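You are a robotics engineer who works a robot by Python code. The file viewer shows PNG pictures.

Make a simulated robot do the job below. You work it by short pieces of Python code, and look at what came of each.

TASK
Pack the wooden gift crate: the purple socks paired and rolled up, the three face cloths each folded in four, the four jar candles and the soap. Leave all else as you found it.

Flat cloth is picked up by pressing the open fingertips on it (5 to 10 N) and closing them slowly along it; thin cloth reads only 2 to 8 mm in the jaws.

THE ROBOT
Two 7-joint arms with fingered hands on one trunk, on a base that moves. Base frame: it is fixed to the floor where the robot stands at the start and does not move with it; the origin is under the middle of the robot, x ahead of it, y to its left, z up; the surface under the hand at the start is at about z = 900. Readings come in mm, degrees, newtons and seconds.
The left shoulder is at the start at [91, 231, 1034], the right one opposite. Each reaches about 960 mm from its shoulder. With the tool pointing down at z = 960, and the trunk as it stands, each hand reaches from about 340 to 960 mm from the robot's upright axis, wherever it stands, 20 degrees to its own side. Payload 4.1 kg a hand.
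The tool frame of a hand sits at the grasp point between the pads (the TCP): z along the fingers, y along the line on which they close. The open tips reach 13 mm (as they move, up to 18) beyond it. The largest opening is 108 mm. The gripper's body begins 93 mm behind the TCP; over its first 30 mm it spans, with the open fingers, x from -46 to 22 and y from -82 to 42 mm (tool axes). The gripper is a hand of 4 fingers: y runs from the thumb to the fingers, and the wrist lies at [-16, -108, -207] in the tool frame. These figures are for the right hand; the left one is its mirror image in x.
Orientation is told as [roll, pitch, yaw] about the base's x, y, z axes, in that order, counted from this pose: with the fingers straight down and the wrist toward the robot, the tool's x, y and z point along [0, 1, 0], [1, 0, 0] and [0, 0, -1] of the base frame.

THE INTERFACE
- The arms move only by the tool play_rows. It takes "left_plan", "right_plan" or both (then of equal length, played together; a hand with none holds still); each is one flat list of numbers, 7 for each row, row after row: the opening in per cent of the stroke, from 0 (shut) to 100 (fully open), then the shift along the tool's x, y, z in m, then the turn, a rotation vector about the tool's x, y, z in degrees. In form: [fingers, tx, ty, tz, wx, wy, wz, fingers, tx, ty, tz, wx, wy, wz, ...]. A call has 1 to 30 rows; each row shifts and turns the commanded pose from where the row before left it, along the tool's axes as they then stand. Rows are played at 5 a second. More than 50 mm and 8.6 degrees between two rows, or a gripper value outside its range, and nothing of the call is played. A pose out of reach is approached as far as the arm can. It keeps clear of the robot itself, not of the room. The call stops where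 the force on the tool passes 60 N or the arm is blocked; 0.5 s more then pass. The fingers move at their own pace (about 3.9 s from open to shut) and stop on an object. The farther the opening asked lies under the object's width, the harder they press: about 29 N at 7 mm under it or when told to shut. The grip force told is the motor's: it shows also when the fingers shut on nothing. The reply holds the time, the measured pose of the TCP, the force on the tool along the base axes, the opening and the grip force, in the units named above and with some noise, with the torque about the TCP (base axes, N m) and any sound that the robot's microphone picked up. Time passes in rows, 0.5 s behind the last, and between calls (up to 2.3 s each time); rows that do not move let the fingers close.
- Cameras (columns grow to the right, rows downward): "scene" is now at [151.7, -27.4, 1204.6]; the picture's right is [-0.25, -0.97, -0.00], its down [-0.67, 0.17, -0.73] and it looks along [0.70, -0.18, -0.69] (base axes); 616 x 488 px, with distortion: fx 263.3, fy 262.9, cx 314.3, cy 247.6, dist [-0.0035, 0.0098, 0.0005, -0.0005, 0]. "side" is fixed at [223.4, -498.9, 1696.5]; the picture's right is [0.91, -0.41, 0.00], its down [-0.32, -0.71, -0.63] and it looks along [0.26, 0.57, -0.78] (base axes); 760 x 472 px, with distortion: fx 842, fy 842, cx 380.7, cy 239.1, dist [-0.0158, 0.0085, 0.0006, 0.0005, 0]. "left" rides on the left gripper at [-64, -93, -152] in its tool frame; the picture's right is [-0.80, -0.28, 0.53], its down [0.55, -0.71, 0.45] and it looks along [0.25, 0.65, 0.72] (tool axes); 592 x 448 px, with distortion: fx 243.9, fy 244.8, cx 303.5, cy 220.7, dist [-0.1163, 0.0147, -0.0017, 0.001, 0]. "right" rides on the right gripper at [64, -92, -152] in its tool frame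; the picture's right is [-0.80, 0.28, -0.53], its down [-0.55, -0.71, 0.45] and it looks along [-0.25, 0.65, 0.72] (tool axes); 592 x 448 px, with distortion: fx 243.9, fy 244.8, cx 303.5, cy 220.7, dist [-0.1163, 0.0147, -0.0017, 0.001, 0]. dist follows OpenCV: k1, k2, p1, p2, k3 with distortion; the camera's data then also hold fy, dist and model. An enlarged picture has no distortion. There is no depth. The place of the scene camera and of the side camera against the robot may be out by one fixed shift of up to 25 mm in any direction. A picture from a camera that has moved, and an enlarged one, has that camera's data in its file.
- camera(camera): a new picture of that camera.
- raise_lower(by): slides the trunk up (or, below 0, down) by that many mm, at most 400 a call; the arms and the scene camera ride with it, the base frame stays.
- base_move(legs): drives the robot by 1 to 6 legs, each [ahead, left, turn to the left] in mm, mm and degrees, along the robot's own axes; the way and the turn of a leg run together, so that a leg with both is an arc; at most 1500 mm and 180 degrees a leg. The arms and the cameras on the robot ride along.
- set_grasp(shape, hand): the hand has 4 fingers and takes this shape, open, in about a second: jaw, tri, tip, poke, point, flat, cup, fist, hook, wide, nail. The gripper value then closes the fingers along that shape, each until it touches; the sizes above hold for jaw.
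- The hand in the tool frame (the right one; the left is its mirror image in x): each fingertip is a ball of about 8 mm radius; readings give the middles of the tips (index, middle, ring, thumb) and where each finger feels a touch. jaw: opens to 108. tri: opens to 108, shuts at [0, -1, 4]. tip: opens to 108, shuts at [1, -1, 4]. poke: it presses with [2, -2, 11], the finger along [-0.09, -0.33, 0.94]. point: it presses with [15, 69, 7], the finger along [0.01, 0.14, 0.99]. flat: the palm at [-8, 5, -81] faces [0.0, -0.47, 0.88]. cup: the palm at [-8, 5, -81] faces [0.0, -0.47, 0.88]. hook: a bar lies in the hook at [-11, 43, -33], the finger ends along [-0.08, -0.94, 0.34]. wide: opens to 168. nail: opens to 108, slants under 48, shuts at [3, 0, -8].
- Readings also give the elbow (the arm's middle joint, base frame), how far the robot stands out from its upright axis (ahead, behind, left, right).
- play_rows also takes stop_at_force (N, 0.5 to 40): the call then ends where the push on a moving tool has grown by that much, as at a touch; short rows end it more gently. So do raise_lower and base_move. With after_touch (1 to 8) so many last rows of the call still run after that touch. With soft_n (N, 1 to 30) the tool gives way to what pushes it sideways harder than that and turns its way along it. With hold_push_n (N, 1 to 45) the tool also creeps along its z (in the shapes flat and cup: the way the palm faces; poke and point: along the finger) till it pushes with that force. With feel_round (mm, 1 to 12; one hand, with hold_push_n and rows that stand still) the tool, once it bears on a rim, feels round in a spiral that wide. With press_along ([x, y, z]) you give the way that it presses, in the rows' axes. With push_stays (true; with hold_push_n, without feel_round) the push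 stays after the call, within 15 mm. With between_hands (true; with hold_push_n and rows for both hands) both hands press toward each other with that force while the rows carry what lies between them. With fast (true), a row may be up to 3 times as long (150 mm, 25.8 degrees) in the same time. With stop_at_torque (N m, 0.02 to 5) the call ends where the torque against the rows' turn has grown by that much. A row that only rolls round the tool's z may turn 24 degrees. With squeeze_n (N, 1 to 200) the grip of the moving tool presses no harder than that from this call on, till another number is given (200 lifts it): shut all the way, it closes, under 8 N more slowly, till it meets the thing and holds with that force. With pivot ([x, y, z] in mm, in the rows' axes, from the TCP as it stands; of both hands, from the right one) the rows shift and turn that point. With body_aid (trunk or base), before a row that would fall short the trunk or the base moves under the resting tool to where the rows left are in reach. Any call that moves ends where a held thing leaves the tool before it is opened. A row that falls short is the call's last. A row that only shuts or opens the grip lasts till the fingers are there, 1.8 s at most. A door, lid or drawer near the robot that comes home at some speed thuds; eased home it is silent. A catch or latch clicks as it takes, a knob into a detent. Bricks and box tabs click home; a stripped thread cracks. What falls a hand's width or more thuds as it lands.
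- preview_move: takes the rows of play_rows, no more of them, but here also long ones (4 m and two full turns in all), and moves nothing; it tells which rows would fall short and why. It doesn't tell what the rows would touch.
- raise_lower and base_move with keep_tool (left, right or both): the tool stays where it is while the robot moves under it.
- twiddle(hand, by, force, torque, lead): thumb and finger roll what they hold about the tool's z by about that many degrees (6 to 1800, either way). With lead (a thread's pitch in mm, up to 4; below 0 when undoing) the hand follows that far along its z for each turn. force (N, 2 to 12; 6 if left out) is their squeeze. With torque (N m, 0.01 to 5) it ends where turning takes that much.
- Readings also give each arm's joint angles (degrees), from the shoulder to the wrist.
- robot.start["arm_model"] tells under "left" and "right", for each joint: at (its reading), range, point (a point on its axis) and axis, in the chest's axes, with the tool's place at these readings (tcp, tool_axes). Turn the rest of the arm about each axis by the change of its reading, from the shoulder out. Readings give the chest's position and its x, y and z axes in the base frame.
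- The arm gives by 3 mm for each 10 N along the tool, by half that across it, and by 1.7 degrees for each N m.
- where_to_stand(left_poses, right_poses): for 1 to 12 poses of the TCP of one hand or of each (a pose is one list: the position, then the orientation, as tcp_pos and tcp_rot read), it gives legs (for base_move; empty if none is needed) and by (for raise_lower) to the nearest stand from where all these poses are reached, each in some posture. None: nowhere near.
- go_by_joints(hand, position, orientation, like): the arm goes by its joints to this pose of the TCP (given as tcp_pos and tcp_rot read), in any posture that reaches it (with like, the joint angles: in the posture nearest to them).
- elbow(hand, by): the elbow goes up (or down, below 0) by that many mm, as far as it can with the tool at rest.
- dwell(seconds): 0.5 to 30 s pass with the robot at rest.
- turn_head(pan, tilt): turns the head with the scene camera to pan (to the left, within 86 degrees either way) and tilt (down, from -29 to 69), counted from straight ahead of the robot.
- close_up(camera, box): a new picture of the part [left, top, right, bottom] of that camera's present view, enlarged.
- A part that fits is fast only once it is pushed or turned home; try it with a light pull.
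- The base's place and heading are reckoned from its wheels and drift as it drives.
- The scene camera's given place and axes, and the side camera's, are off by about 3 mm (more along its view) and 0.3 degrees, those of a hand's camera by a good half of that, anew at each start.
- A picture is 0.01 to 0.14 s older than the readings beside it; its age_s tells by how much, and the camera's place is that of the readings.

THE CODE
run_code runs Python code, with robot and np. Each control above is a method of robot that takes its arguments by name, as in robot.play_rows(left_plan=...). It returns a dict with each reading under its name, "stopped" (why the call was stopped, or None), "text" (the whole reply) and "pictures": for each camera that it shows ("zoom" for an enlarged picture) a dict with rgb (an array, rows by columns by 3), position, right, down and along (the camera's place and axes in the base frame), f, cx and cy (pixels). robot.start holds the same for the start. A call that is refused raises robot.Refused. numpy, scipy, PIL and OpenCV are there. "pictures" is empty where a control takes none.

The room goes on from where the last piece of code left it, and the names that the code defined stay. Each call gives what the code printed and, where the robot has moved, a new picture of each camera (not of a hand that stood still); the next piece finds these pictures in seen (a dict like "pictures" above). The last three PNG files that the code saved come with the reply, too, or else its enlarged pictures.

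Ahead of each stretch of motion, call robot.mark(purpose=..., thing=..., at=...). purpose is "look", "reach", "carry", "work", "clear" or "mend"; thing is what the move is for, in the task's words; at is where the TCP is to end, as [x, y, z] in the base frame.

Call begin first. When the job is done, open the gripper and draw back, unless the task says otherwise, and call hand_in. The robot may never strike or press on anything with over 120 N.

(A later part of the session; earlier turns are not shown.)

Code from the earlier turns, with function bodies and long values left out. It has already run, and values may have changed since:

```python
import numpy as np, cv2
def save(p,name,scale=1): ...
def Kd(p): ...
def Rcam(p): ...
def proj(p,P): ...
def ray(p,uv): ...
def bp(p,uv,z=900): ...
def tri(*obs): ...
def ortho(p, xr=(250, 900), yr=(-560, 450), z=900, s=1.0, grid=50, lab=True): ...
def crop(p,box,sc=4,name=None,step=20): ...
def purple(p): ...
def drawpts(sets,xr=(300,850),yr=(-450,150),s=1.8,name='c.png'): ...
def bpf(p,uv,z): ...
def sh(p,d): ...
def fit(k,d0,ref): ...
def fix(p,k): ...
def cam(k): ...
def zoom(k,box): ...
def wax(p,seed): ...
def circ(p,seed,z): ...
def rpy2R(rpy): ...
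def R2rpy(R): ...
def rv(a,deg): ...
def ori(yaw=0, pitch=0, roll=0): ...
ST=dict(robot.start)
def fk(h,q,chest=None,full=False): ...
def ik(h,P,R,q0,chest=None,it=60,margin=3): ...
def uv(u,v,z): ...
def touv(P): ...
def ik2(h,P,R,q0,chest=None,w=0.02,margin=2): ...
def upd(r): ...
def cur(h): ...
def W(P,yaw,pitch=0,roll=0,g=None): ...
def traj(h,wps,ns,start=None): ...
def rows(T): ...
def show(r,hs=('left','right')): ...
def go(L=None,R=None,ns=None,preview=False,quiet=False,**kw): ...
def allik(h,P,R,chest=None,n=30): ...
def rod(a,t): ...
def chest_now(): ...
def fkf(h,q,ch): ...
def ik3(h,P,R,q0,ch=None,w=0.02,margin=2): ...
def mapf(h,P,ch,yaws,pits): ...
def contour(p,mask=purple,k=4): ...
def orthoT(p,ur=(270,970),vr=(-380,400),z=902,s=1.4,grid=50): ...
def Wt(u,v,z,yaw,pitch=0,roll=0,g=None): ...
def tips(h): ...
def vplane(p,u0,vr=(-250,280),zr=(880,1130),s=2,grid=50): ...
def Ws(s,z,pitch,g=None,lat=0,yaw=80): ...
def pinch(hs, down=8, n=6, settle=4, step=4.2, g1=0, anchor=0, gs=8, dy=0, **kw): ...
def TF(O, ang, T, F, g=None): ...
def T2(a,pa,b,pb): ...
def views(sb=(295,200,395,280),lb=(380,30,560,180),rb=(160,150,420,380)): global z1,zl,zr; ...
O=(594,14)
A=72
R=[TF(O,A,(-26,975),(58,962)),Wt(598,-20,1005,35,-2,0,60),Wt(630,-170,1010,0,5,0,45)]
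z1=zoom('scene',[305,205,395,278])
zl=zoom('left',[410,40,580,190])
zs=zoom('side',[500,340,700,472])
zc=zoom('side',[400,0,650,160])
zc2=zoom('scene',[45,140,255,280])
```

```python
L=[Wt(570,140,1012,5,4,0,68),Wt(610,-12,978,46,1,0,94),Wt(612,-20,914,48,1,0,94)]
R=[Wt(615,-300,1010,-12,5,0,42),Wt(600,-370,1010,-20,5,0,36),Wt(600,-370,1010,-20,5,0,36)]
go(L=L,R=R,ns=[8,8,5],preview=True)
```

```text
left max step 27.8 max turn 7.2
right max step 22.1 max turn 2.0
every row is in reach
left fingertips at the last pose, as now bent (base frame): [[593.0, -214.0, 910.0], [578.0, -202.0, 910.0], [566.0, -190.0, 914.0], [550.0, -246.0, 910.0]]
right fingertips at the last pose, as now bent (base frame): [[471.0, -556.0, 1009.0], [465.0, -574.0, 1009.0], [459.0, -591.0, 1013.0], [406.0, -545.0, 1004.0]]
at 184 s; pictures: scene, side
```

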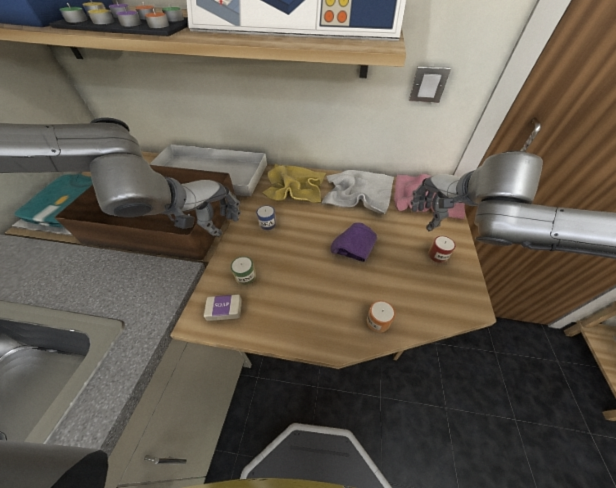

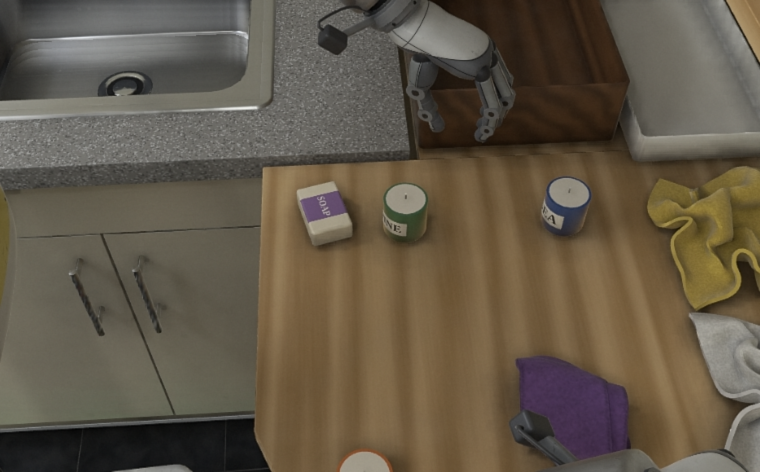

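```python
robot.mark(purpose='reach',thing='roll of purple socks',at=uv(612,-20,914).round().tolist())
L[-1][2]=913.5
r=go(L=L,R=R,ns=[8,8,5])
print(tips('left').tolist())
r=go(L=[Wt(612,-20,913.5,48,1,0,42)],ns=[11],squeeze_n=8)
print(tips('left').tolist())
z1=zoom('scene',[305,205,395,278]); save(z1,'o1.png',1.4)
zl=zoom('left',[200,150,450,380]); save(zl,'o2.png',1.4)
```

```text
t 188.6 stopped: None
  left pos [569.5, -227.9, 913.7] uv [613.1 -19.4] rot [0.1, -1.3, 47.8] F [-0.5, -1.0, 1.9] open 102.1 grip 0.0 q [  83    5  -87   53 -120   99  -50]
  right pos [437.9, -553.9, 1010.2] uv [ 600.9 -370.7] rot [-0.3, -5.0, -19.7] F [0.3, 2.1, -2.8] open 38.0 grip 0.0 q [ 47  87 -72 122  31 -47  78]
  | left joints allow a turn about the tool's z of: [110.0, -40.0] | right joints allow a turn about the tool's z of: [110.0, -30.0]
[[643.7, 31.1, 909.8], [626.2, 38.8, 910.6], [609.5, 46.2, 914.3], [584.8, -70.1, 909.5]]
t 192.3 stopped: None
  left pos [567.8, -227.5, 914.1] uv [611.4 -19.6] rot [-0.1, -0.8, 48.3] F [0.7, 0.0, 1.6] open 43.9 grip 0.0 q [  83    5  -86   53 -120   99  -49]
  | left_touch: [-, -, -, [-1.2, -35.5, 13.8]] | left joints allow a turn about the tool's z of: [110.0, -40.0]
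[[630.1, 5.1, 910.5], [613.7, 12.1, 909.2], [596.8, 18.8, 913.6], [597.6, -47.5, 911.0]]
at 192 s; pictures: scene, right, left, side, o1.png, o2.png
```

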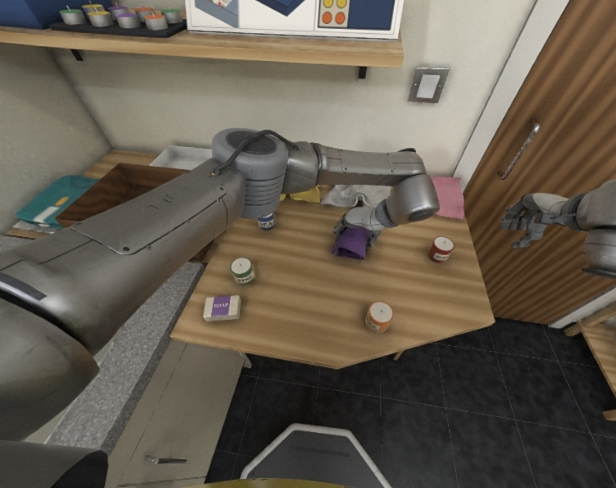

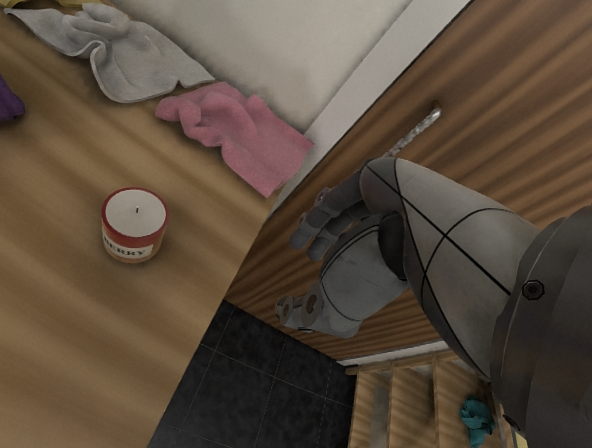

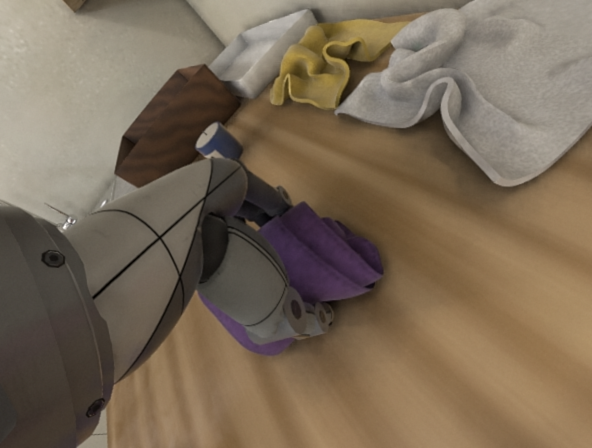

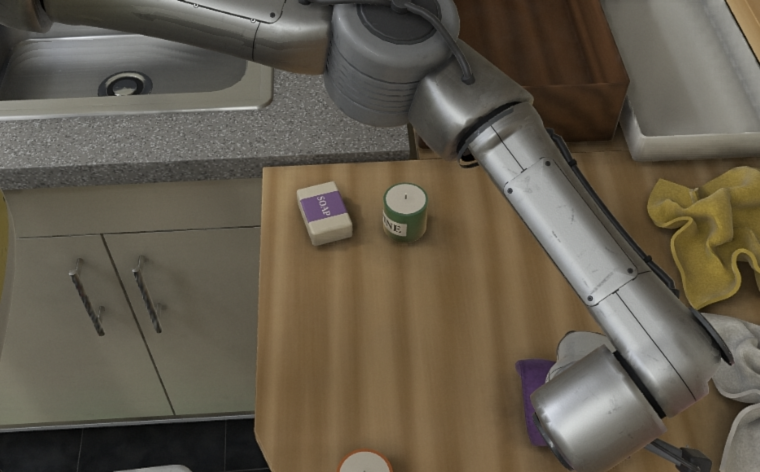

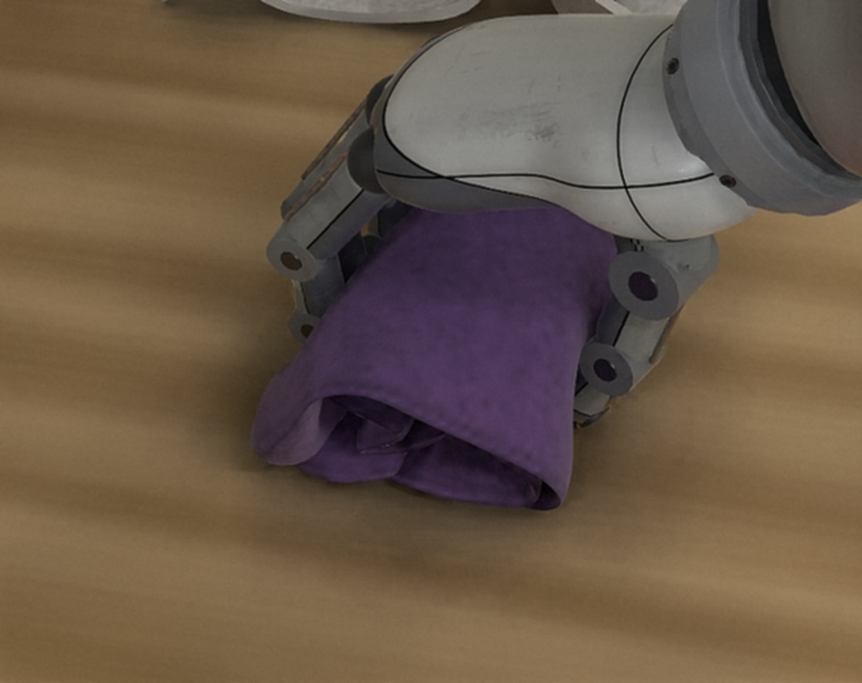

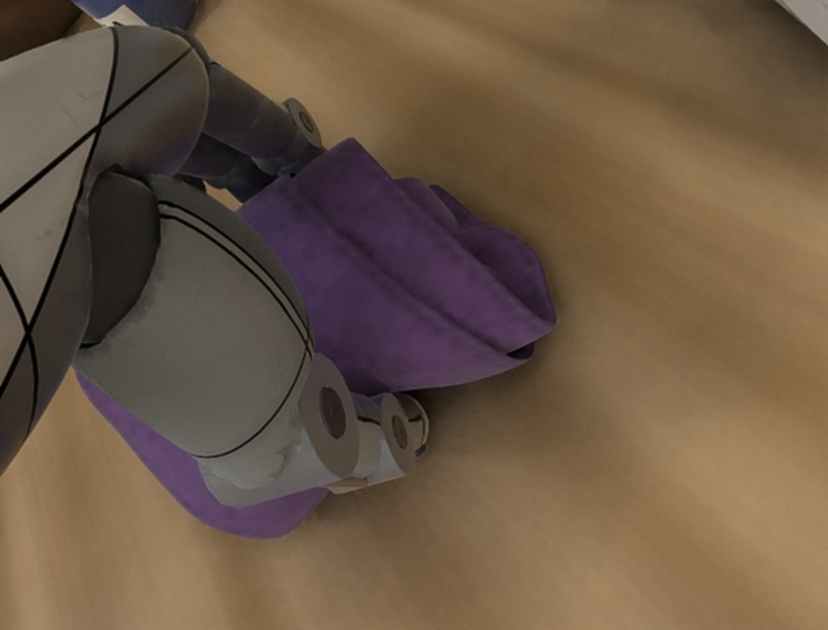

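```python
r=go(L=[Wt(612,-20,914,48,1,0,8),Wt(612,-20,914,48,1,0,8)],ns=[7,1],squeeze_n=8)
print(tips('left').tolist())
z1=zoom('scene',[305,205,395,278]); save(z1,'o1.png',1.4)
zl=zoom('left',[200,150,450,380]); save(zl,'o2.png',1.4)
```

```text
t 194.7 stopped: None
  left pos [567.7, -228.0, 914.1] uv [611.4 -20.1] rot [-0.1, -0.8, 48.2] F [0.4, -0.4, 1.5] open 18.9 grip 7.9 q [  83    5  -86   53 -120   99  -49]
  | left joints allow a turn about the tool's z of: [110.0, -40.0]
[[625.2, -7.4, 910.4], [608.5, -1.8, 910.0], [590.3, 3.0, 912.9], [606.9, -33.0, 911.8]]
at 196 s; pictures: scene, left, side, o1.png, o2.png
```

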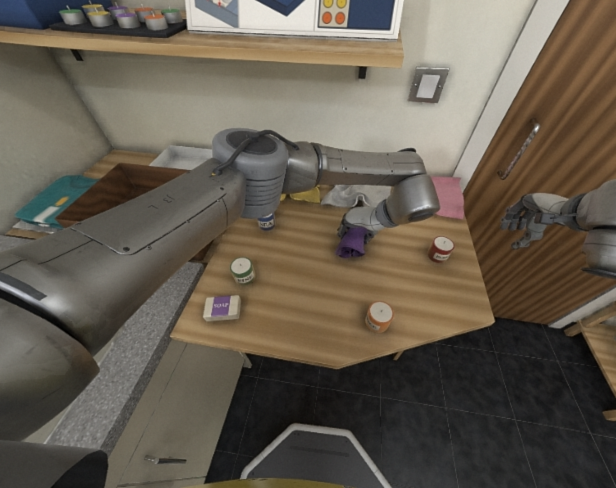

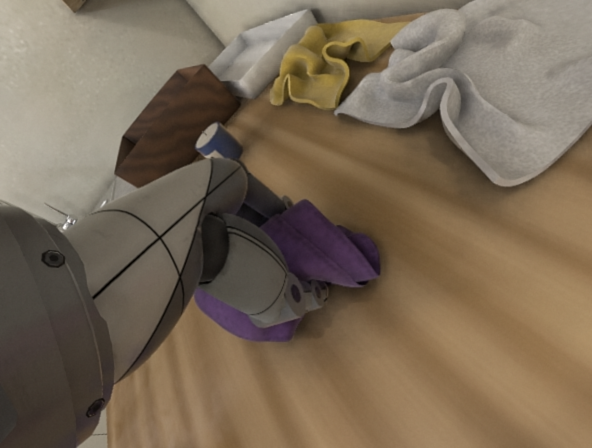

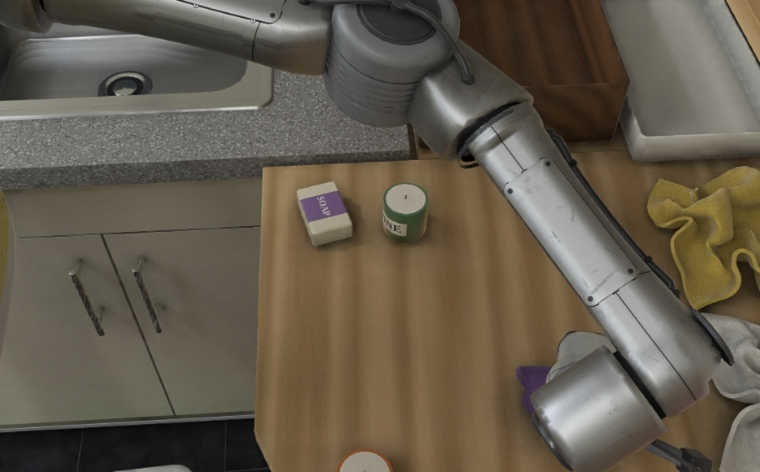

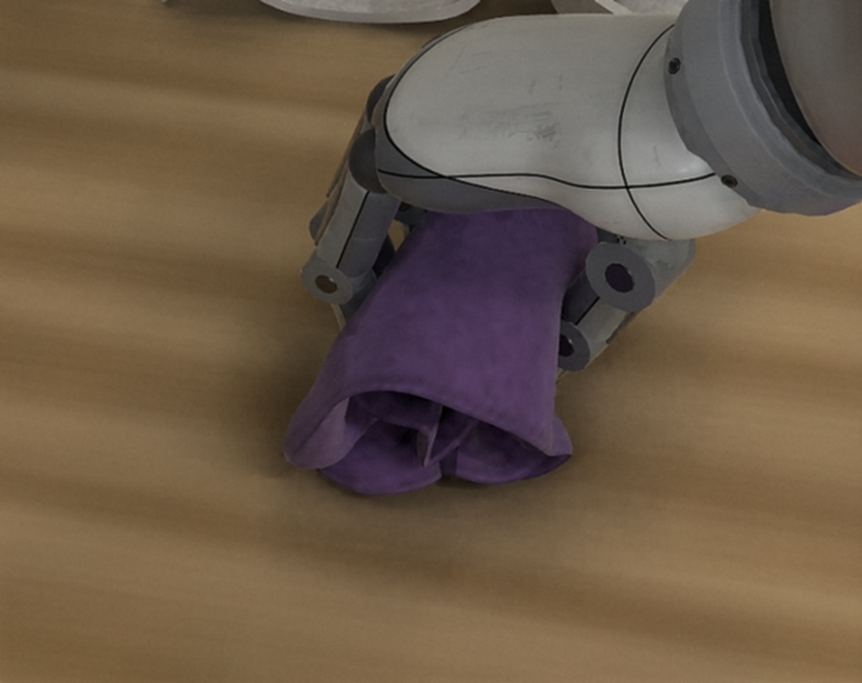

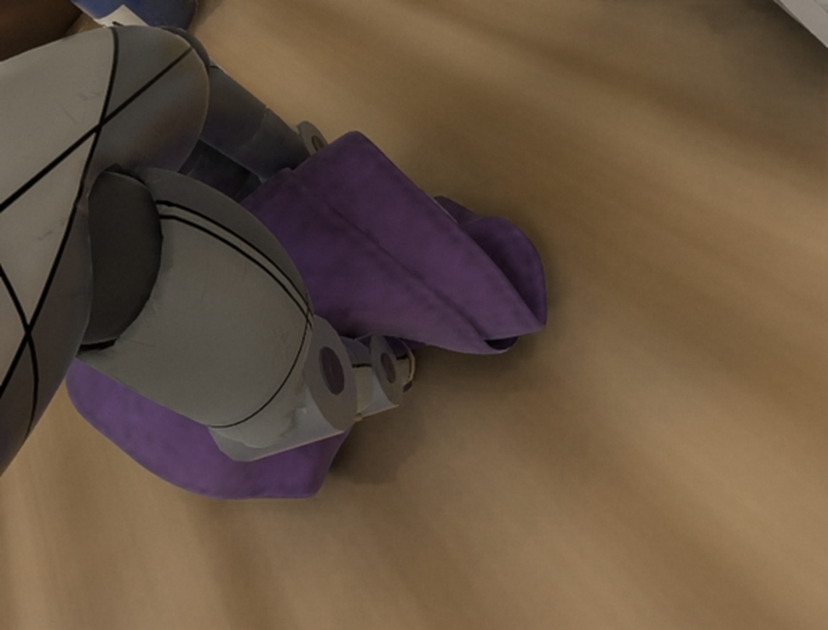

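```python
def armpts(h,q,ch=None):
    T,R,pts,axs=fkf(h,np.array(q,float),ch or chest_now())
    f=-axs[4] if h=='left' else axs[4]
    f=f*np.sign(f@(pts[5]-pts[3]))
    wend=pts[4]+f*(f@(pts[5]-pts[4]))
    d6=(pts[5]-wend)/np.linalg.norm(pts[5]-wend)
    caps=[(pts[1],pts[3],70),(pts[3],wend,58),(wend-d6*10,pts[5]+d6*20,58),(pts[6],T+R@np.array([0,-50,-130]),52)]
    return caps
def shelfgap(h,q):
    g=1e9
    for a,b,rad in armpts(h,q):
        P=touv(a+np.linspace(0,1,12)[:,None]*(b-a))
        d=np.stack([np.maximum(688-P[:,0],0),np.maximum(-52-P[:,1],0),np.maximum(np.maximum(1303-P[:,2],P[:,2]-1330),0)],1)
        g=min(g,np.linalg.norm(d,axis=1).min()-rad, 950-P[:,0].max()-rad)
    return g
def check(h,wps,ns):
    T=traj(h,wps,ns); q=np.array(ST[h+'_joint angles']); out=[]
    for w in T[::2].tolist()+[T[-1].tolist()]:
        q,ep,er=ik3(h,np.array(w[:3]),ori(*w[3:6]),q,w=0.05); out.append(int(shelfgap(h,q)))
    print(h,'shelf/wall gap',out)
print([ (touv(a).tolist(),touv(b).tolist()) for a,b,_ in armpts('left',ST['left_joint angles'])])
L=[Wt(605,-5,975,49,0),Wt(575,180,1040,56,0),Wt(562,440,1052,64,0),Wt(566,655,1035,70,2),Wt(566,668,975,70,3)]
check('left',L,[4,7,8,7,4]); go(L=L,ns=[4,7,8,7,4],preview=True)
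```

```text
[([52.7, 238.7, 1314.8], [422.7, 166.0, 1241.7]), ([422.7, 166.0, 1241.7], [606.2, -95.6, 1152.8]), ([614.4, -92.4, 1157.5], [535.8, -122.4, 1112.9]), ([565.1, -84.9, 1078.9], [589.8, -67.2, 1046.2])]
left shelf/wall gap [111, 89, 59, 42, 35, 34, 36, 38, 41, 45, 49, 55, 60, 63, 71, 84, 84]
left max step 39.0 max turn 1.2
every row is in reach
left fingertips at the last pose, as now bent (base frame): [[776.0, 445.0, 974.0], [759.0, 450.0, 974.0], [741.0, 453.0, 976.0], [758.0, 419.0, 973.0]]
at 198 s; pictures: scene, side
```

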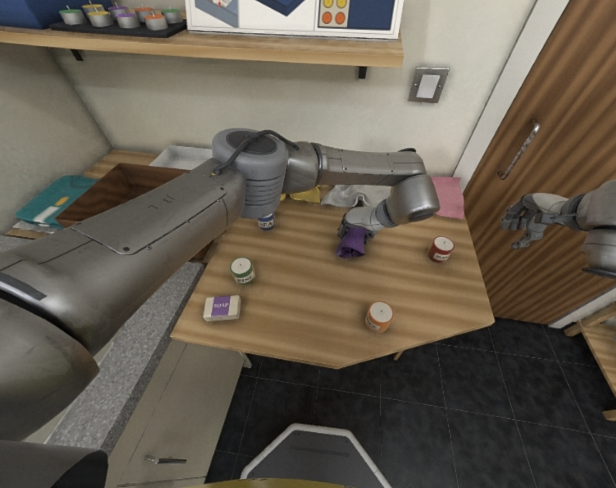

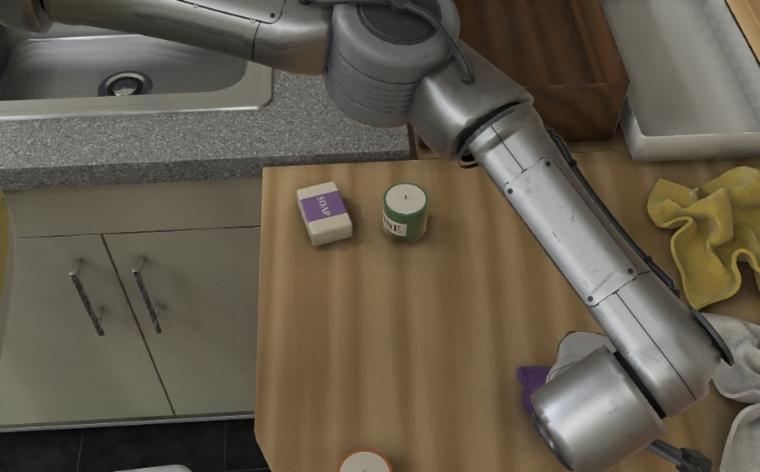

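```python
robot.mark(purpose='carry',thing='roll of purple socks into the gift crate',at=uv(566,665,922).round().tolist())
r=go(L=L[:2],ns=[4,7])
P=np.array(ST['left_tcp_pos'])
def zoomat(k,P,half=45):
    p=cam(k); c=proj(p,P)[0]; H,Wd=p['rgb'].shape[:2]; hw=half; hh=half*H/Wd
    c=np.clip(c,[hw,hh],[Wd-hw,H-hh])
    return zoom(k,[c[0]-hw,c[1]-hh,c[0]+hw,c[1]+hh])
save(zoomat('scene',P,50),'o1.png',1.3); save(zoomat('side',P,110),'o2.png',1.2); save(zoomat('left',P,130),'o3.png',1.2)
```

```text
t 200.2 stopped: None
  left pos [602.7, -27.7, 1040.7] uv [575.8 180.1] rot [0.0, -0.3, 55.6] F [-0.2, -2.1, -0.7] open 13.1 grip 8.2 q [  94   40  -94   89 -104  100  -40]
  | left joints allow a turn about the tool's z of: [110.0, -230.0]
at 203 s; pictures: scene, left, side, o1.png, o2.png, o3.png
```

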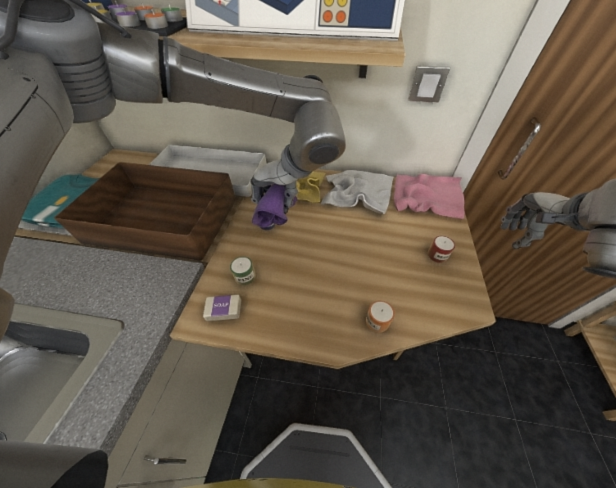

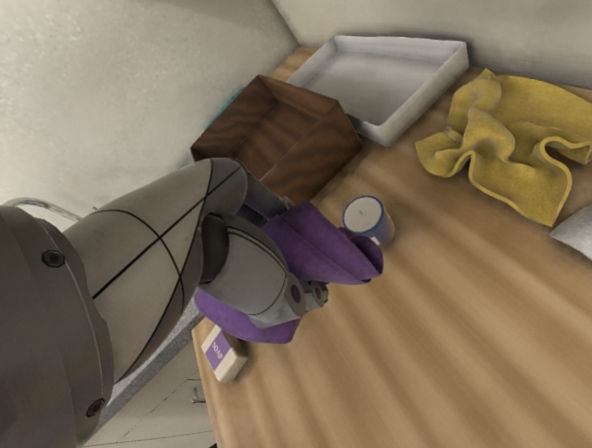

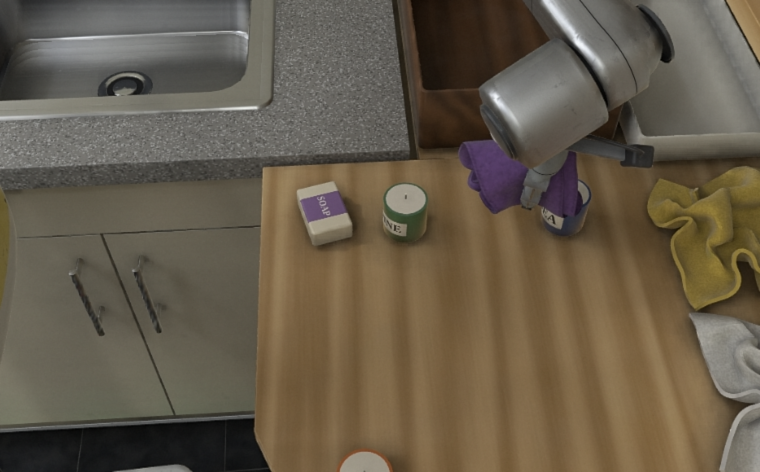

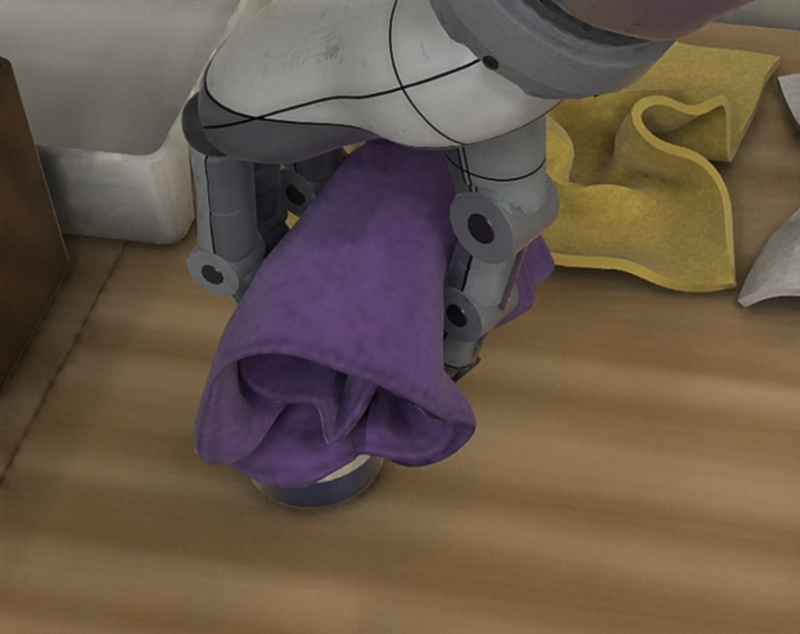

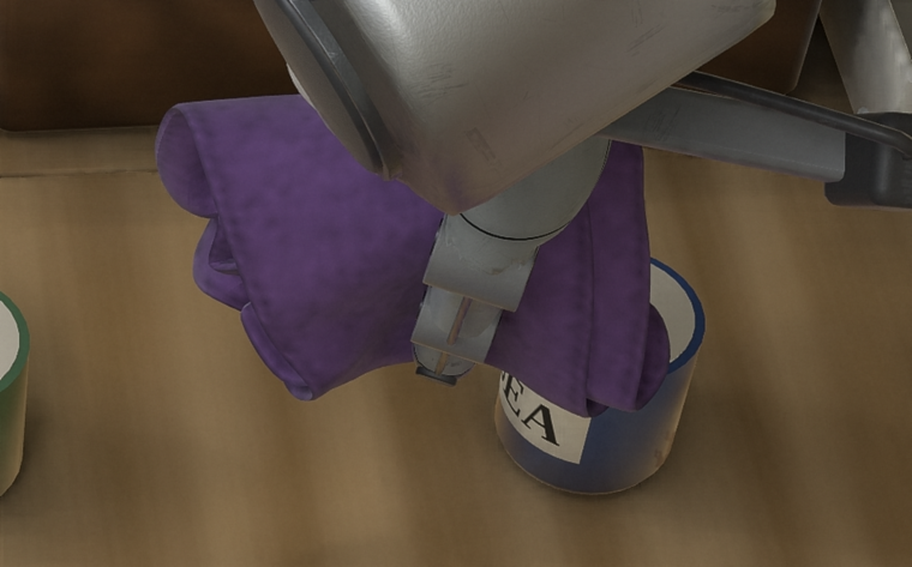

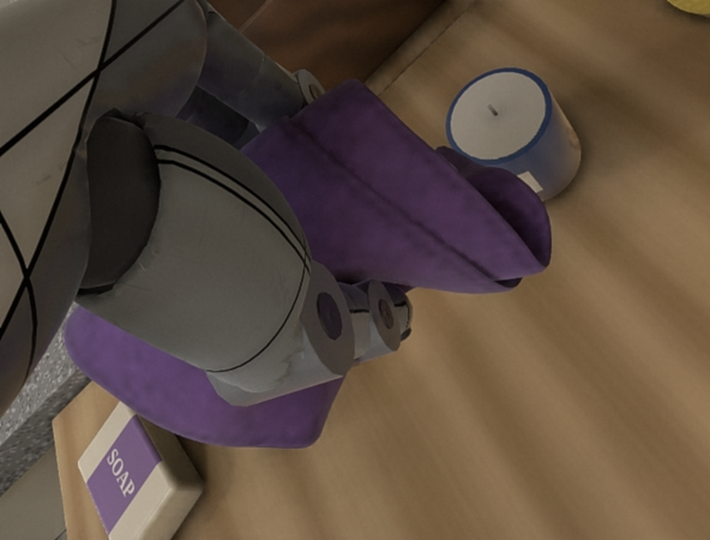

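```python
L=[Wt(566,420,1052,64,0),Wt(572,640,1035,70,2),Wt(573,664,975,70,3),Wt(573,665,935,70,3)]
r=go(L=L,ns=[8,7,4,3])
P=np.array(ST['left_tcp_pos'])
save(zoomat('scene',P,80),'o1.png',1.3); save(zoomat('left',P,200),'o3.png',1.3)
```

```text
t 208.6 stopped: None
  left pos [764.6, 429.4, 933.4] uv [571.6 665. ] rot [0.1, -2.8, 70.0] F [0.7, -0.5, 0.4] open 13.0 grip 8.0 q [  73   71 -100   63 -112   68  -73]
  | left joints allow a turn about the tool's z of: [60.0, -50.0]
at 209 s; pictures: scene, left, side, o1.png, o3.png
```

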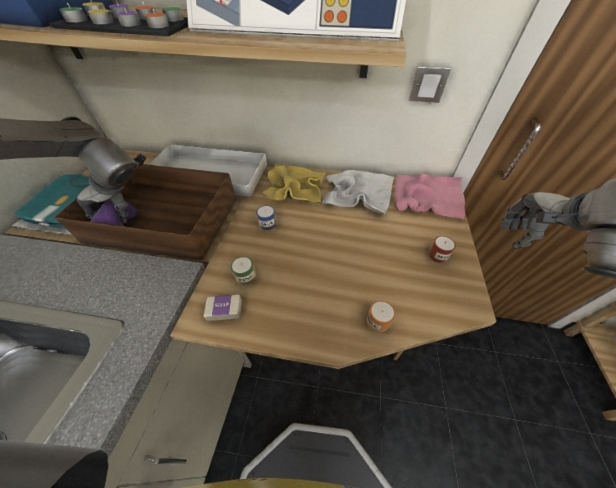

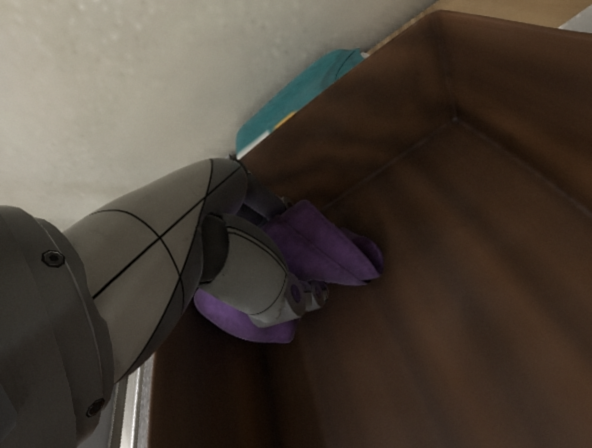

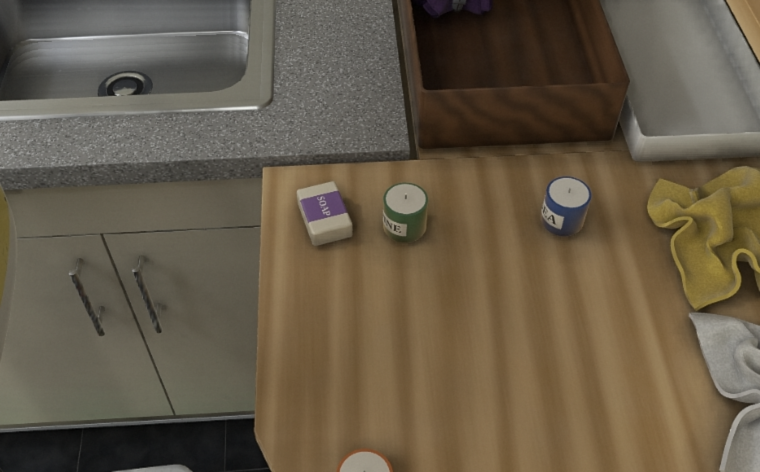

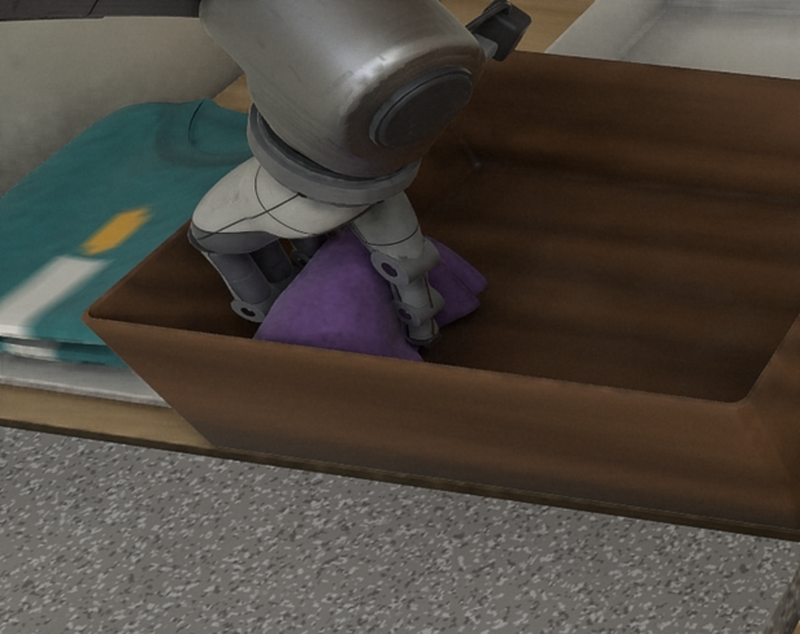

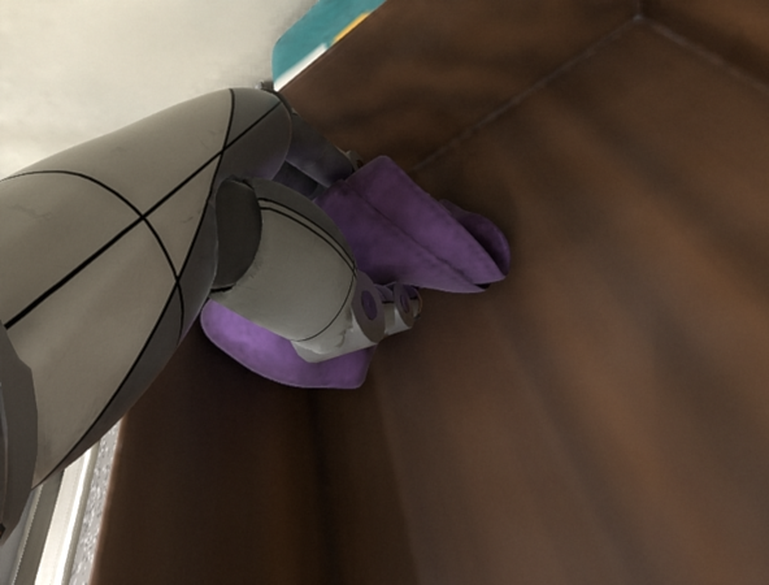

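```python
pl=cam('left'); zsn=zoomat('scene',P,80)
print('floor corner',T2(pl,(455,120),zsn,np.array((478,165))/1.3), touv(bp(pl,[(455,120),(335,199),(590,215)],904)).tolist())
print('rim',touv(bp(pl,[(440,10),(240,157),(150,440)],1000)).tolist())
r=go(L=[Wt(572,665,914,70,3)],ns=[7],stop_at_force=5)
print(tips('left').tolist())
```

```text
floor corner ([745.6, 738.2, 903.5], [2.1, 2.1]) [[745.7, 735.4, 904.0], [612.4, 740.1, 904.0], [744.8, 605.8, 904.0]]
rim [[750.3, 733.8, 1000.0], [575.8, 745.1, 1000.0], [490.3, 579.7, 1000.0]]
t 211.4 stopped: stopped in row 7 (left hand): the force on the tool changed by as much as was asked; the commanded pose now lies on the row's line, as far along as the tool got
  left pos [765.0, 428.5, 919.1] uv [572.3 664.3] rot [0.1, -2.8, 70.0] F [0.1, 1.1, 3.2] open 12.2 grip 7.3 q [  72   69 -100   61 -113   67  -73]
  | left joints allow a turn about the tool's z of: [60.0, -50.0] | stopped in row 7 (left hand): the force on the tool changed by as much as was asked; the commanded pose now lies on the row's line, as far along as the tool got
[[580.0, 678.1, 915.9], [563.0, 677.7, 916.1], [544.2, 674.6, 918.7], [572.9, 649.6, 916.3]]
at 211 s; pictures: scene, left, side, 257_zoom.png
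```

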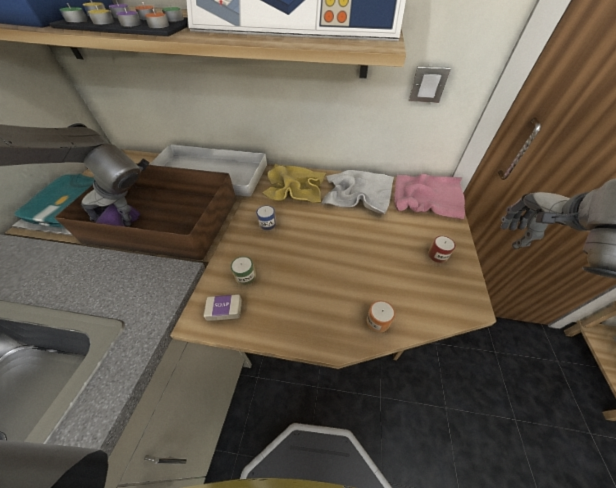

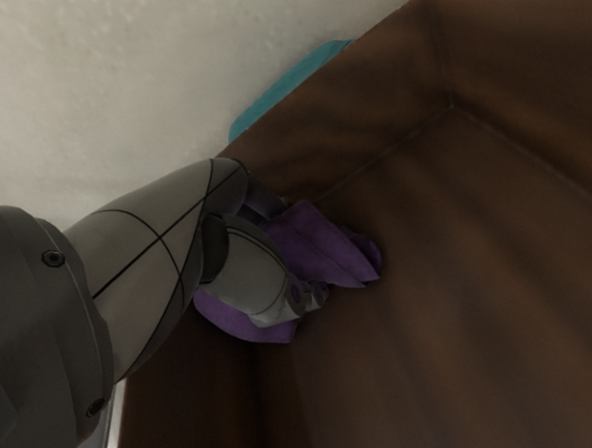

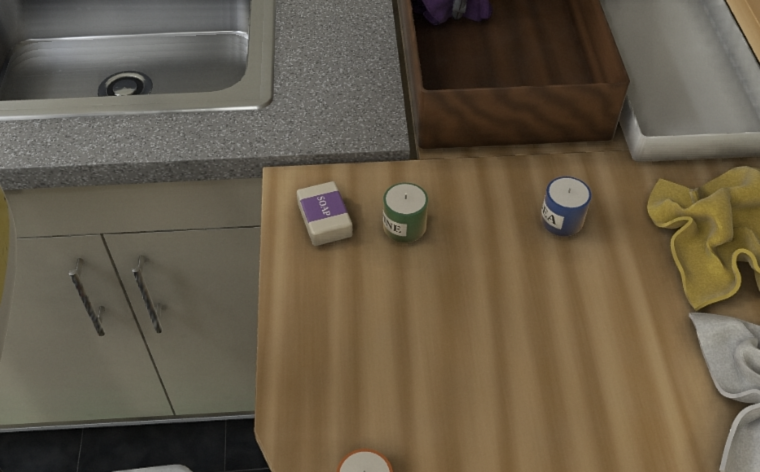

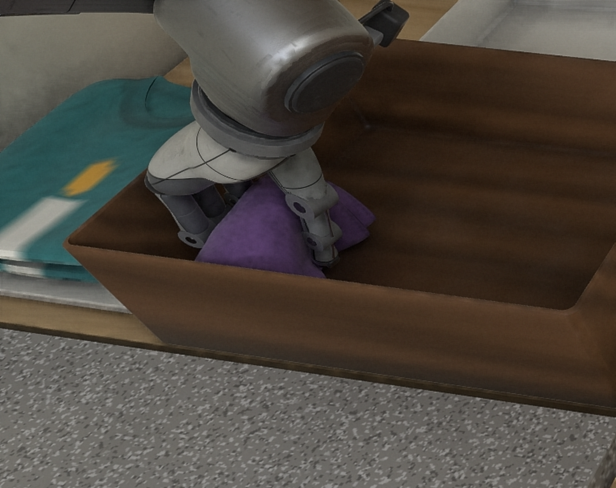

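```python
robot.mark(purpose='clear',thing='roll of purple socks',at=uv(565,640,1035).round().tolist())
r=go(L=[Wt(572,661,921,70,3,0,82),Wt(572,660,965,70,3,0,86),Wt(566,640,1035,66,2,0,75)],ns=[15,4,4])
P=uv(560,665,925)
save(zoomat('scene',P,60),'o1.png',1.3); save(zoomat('left',P,130),'o3.png',1.3)
```

```text
t 218.7 stopped: None
  left pos [750.6, 407.4, 1034.1] uv [566.  639.6] rot [-0.1, -2.4, 66.1] F [0.5, -0.3, -1.2] open 81.7 grip 0.2 q [  82   79  -99   75 -113   76  -77]
  | left joints allow a turn about the tool's z of: [70.0, -80.0]
at 219 s; pictures: scene, left, side, o1.png, o3.png
```

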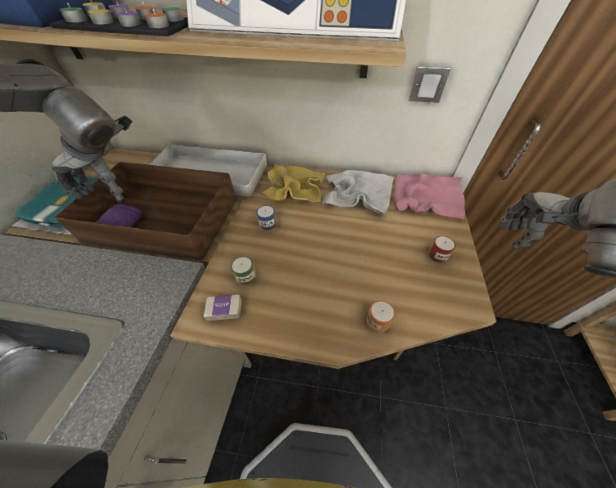

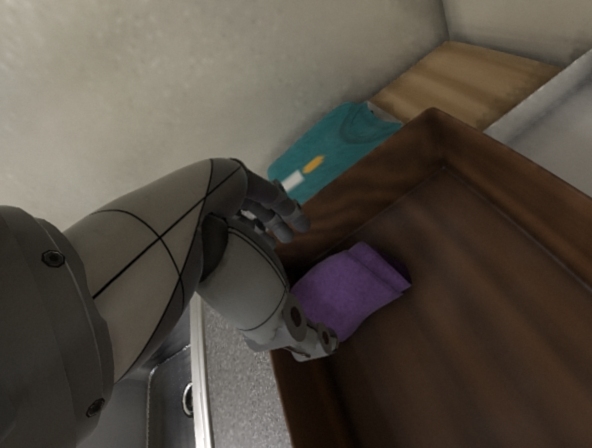

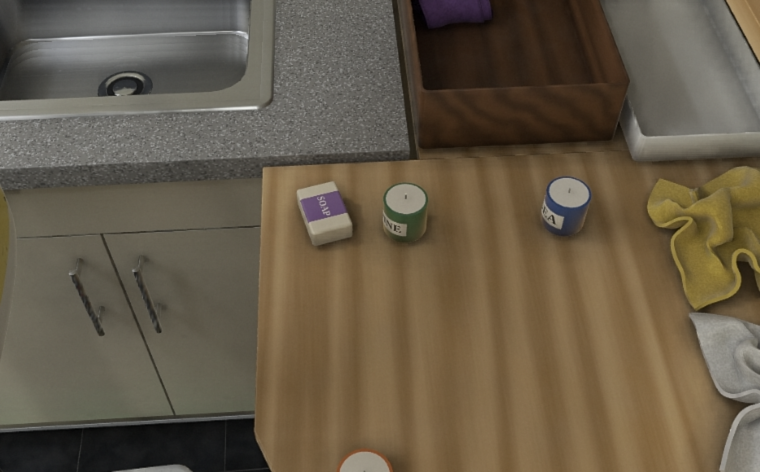

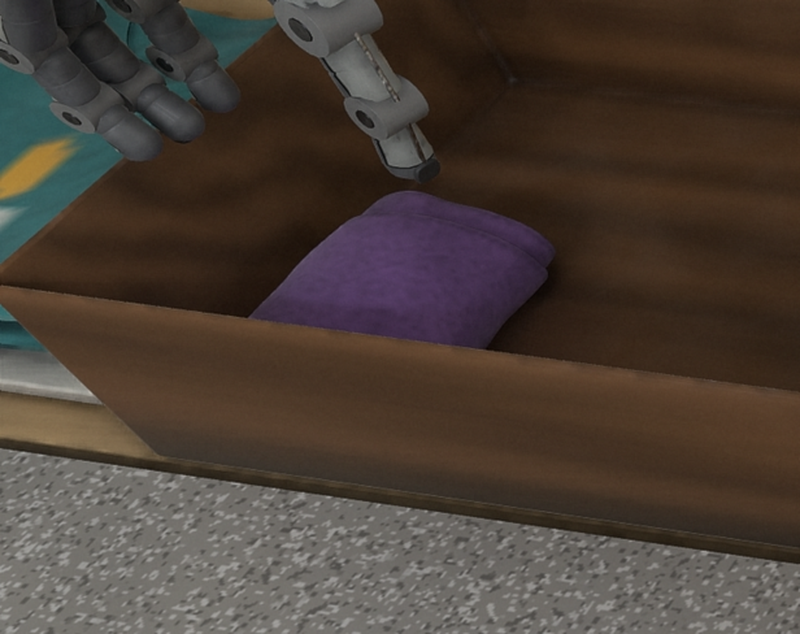

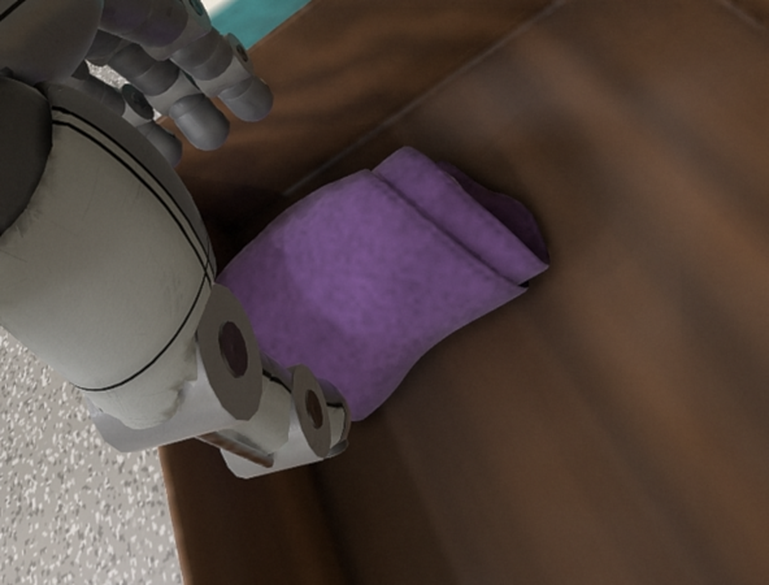

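```python
zA=zoom('scene',[315,150,405,221]); crop(zA,[0,0,616,488],1.7,'o1.png',step=50)
zB=zoom('right',[0,0,225,150]); crop(zB,[0,0,592,448],1.7,'o2.png',step=50)
zC=zoom('side',[660,290,760,472]); crop(zC,[0,0,760,472],1.3,'o3.png',step=50)
print(zB['rgb'].shape,zC['rgb'].shape)
```

```text
(450, 592, 3) (473, 760, 3)
at 219 s; pictures: o1.png, o2.png, o3.png
```

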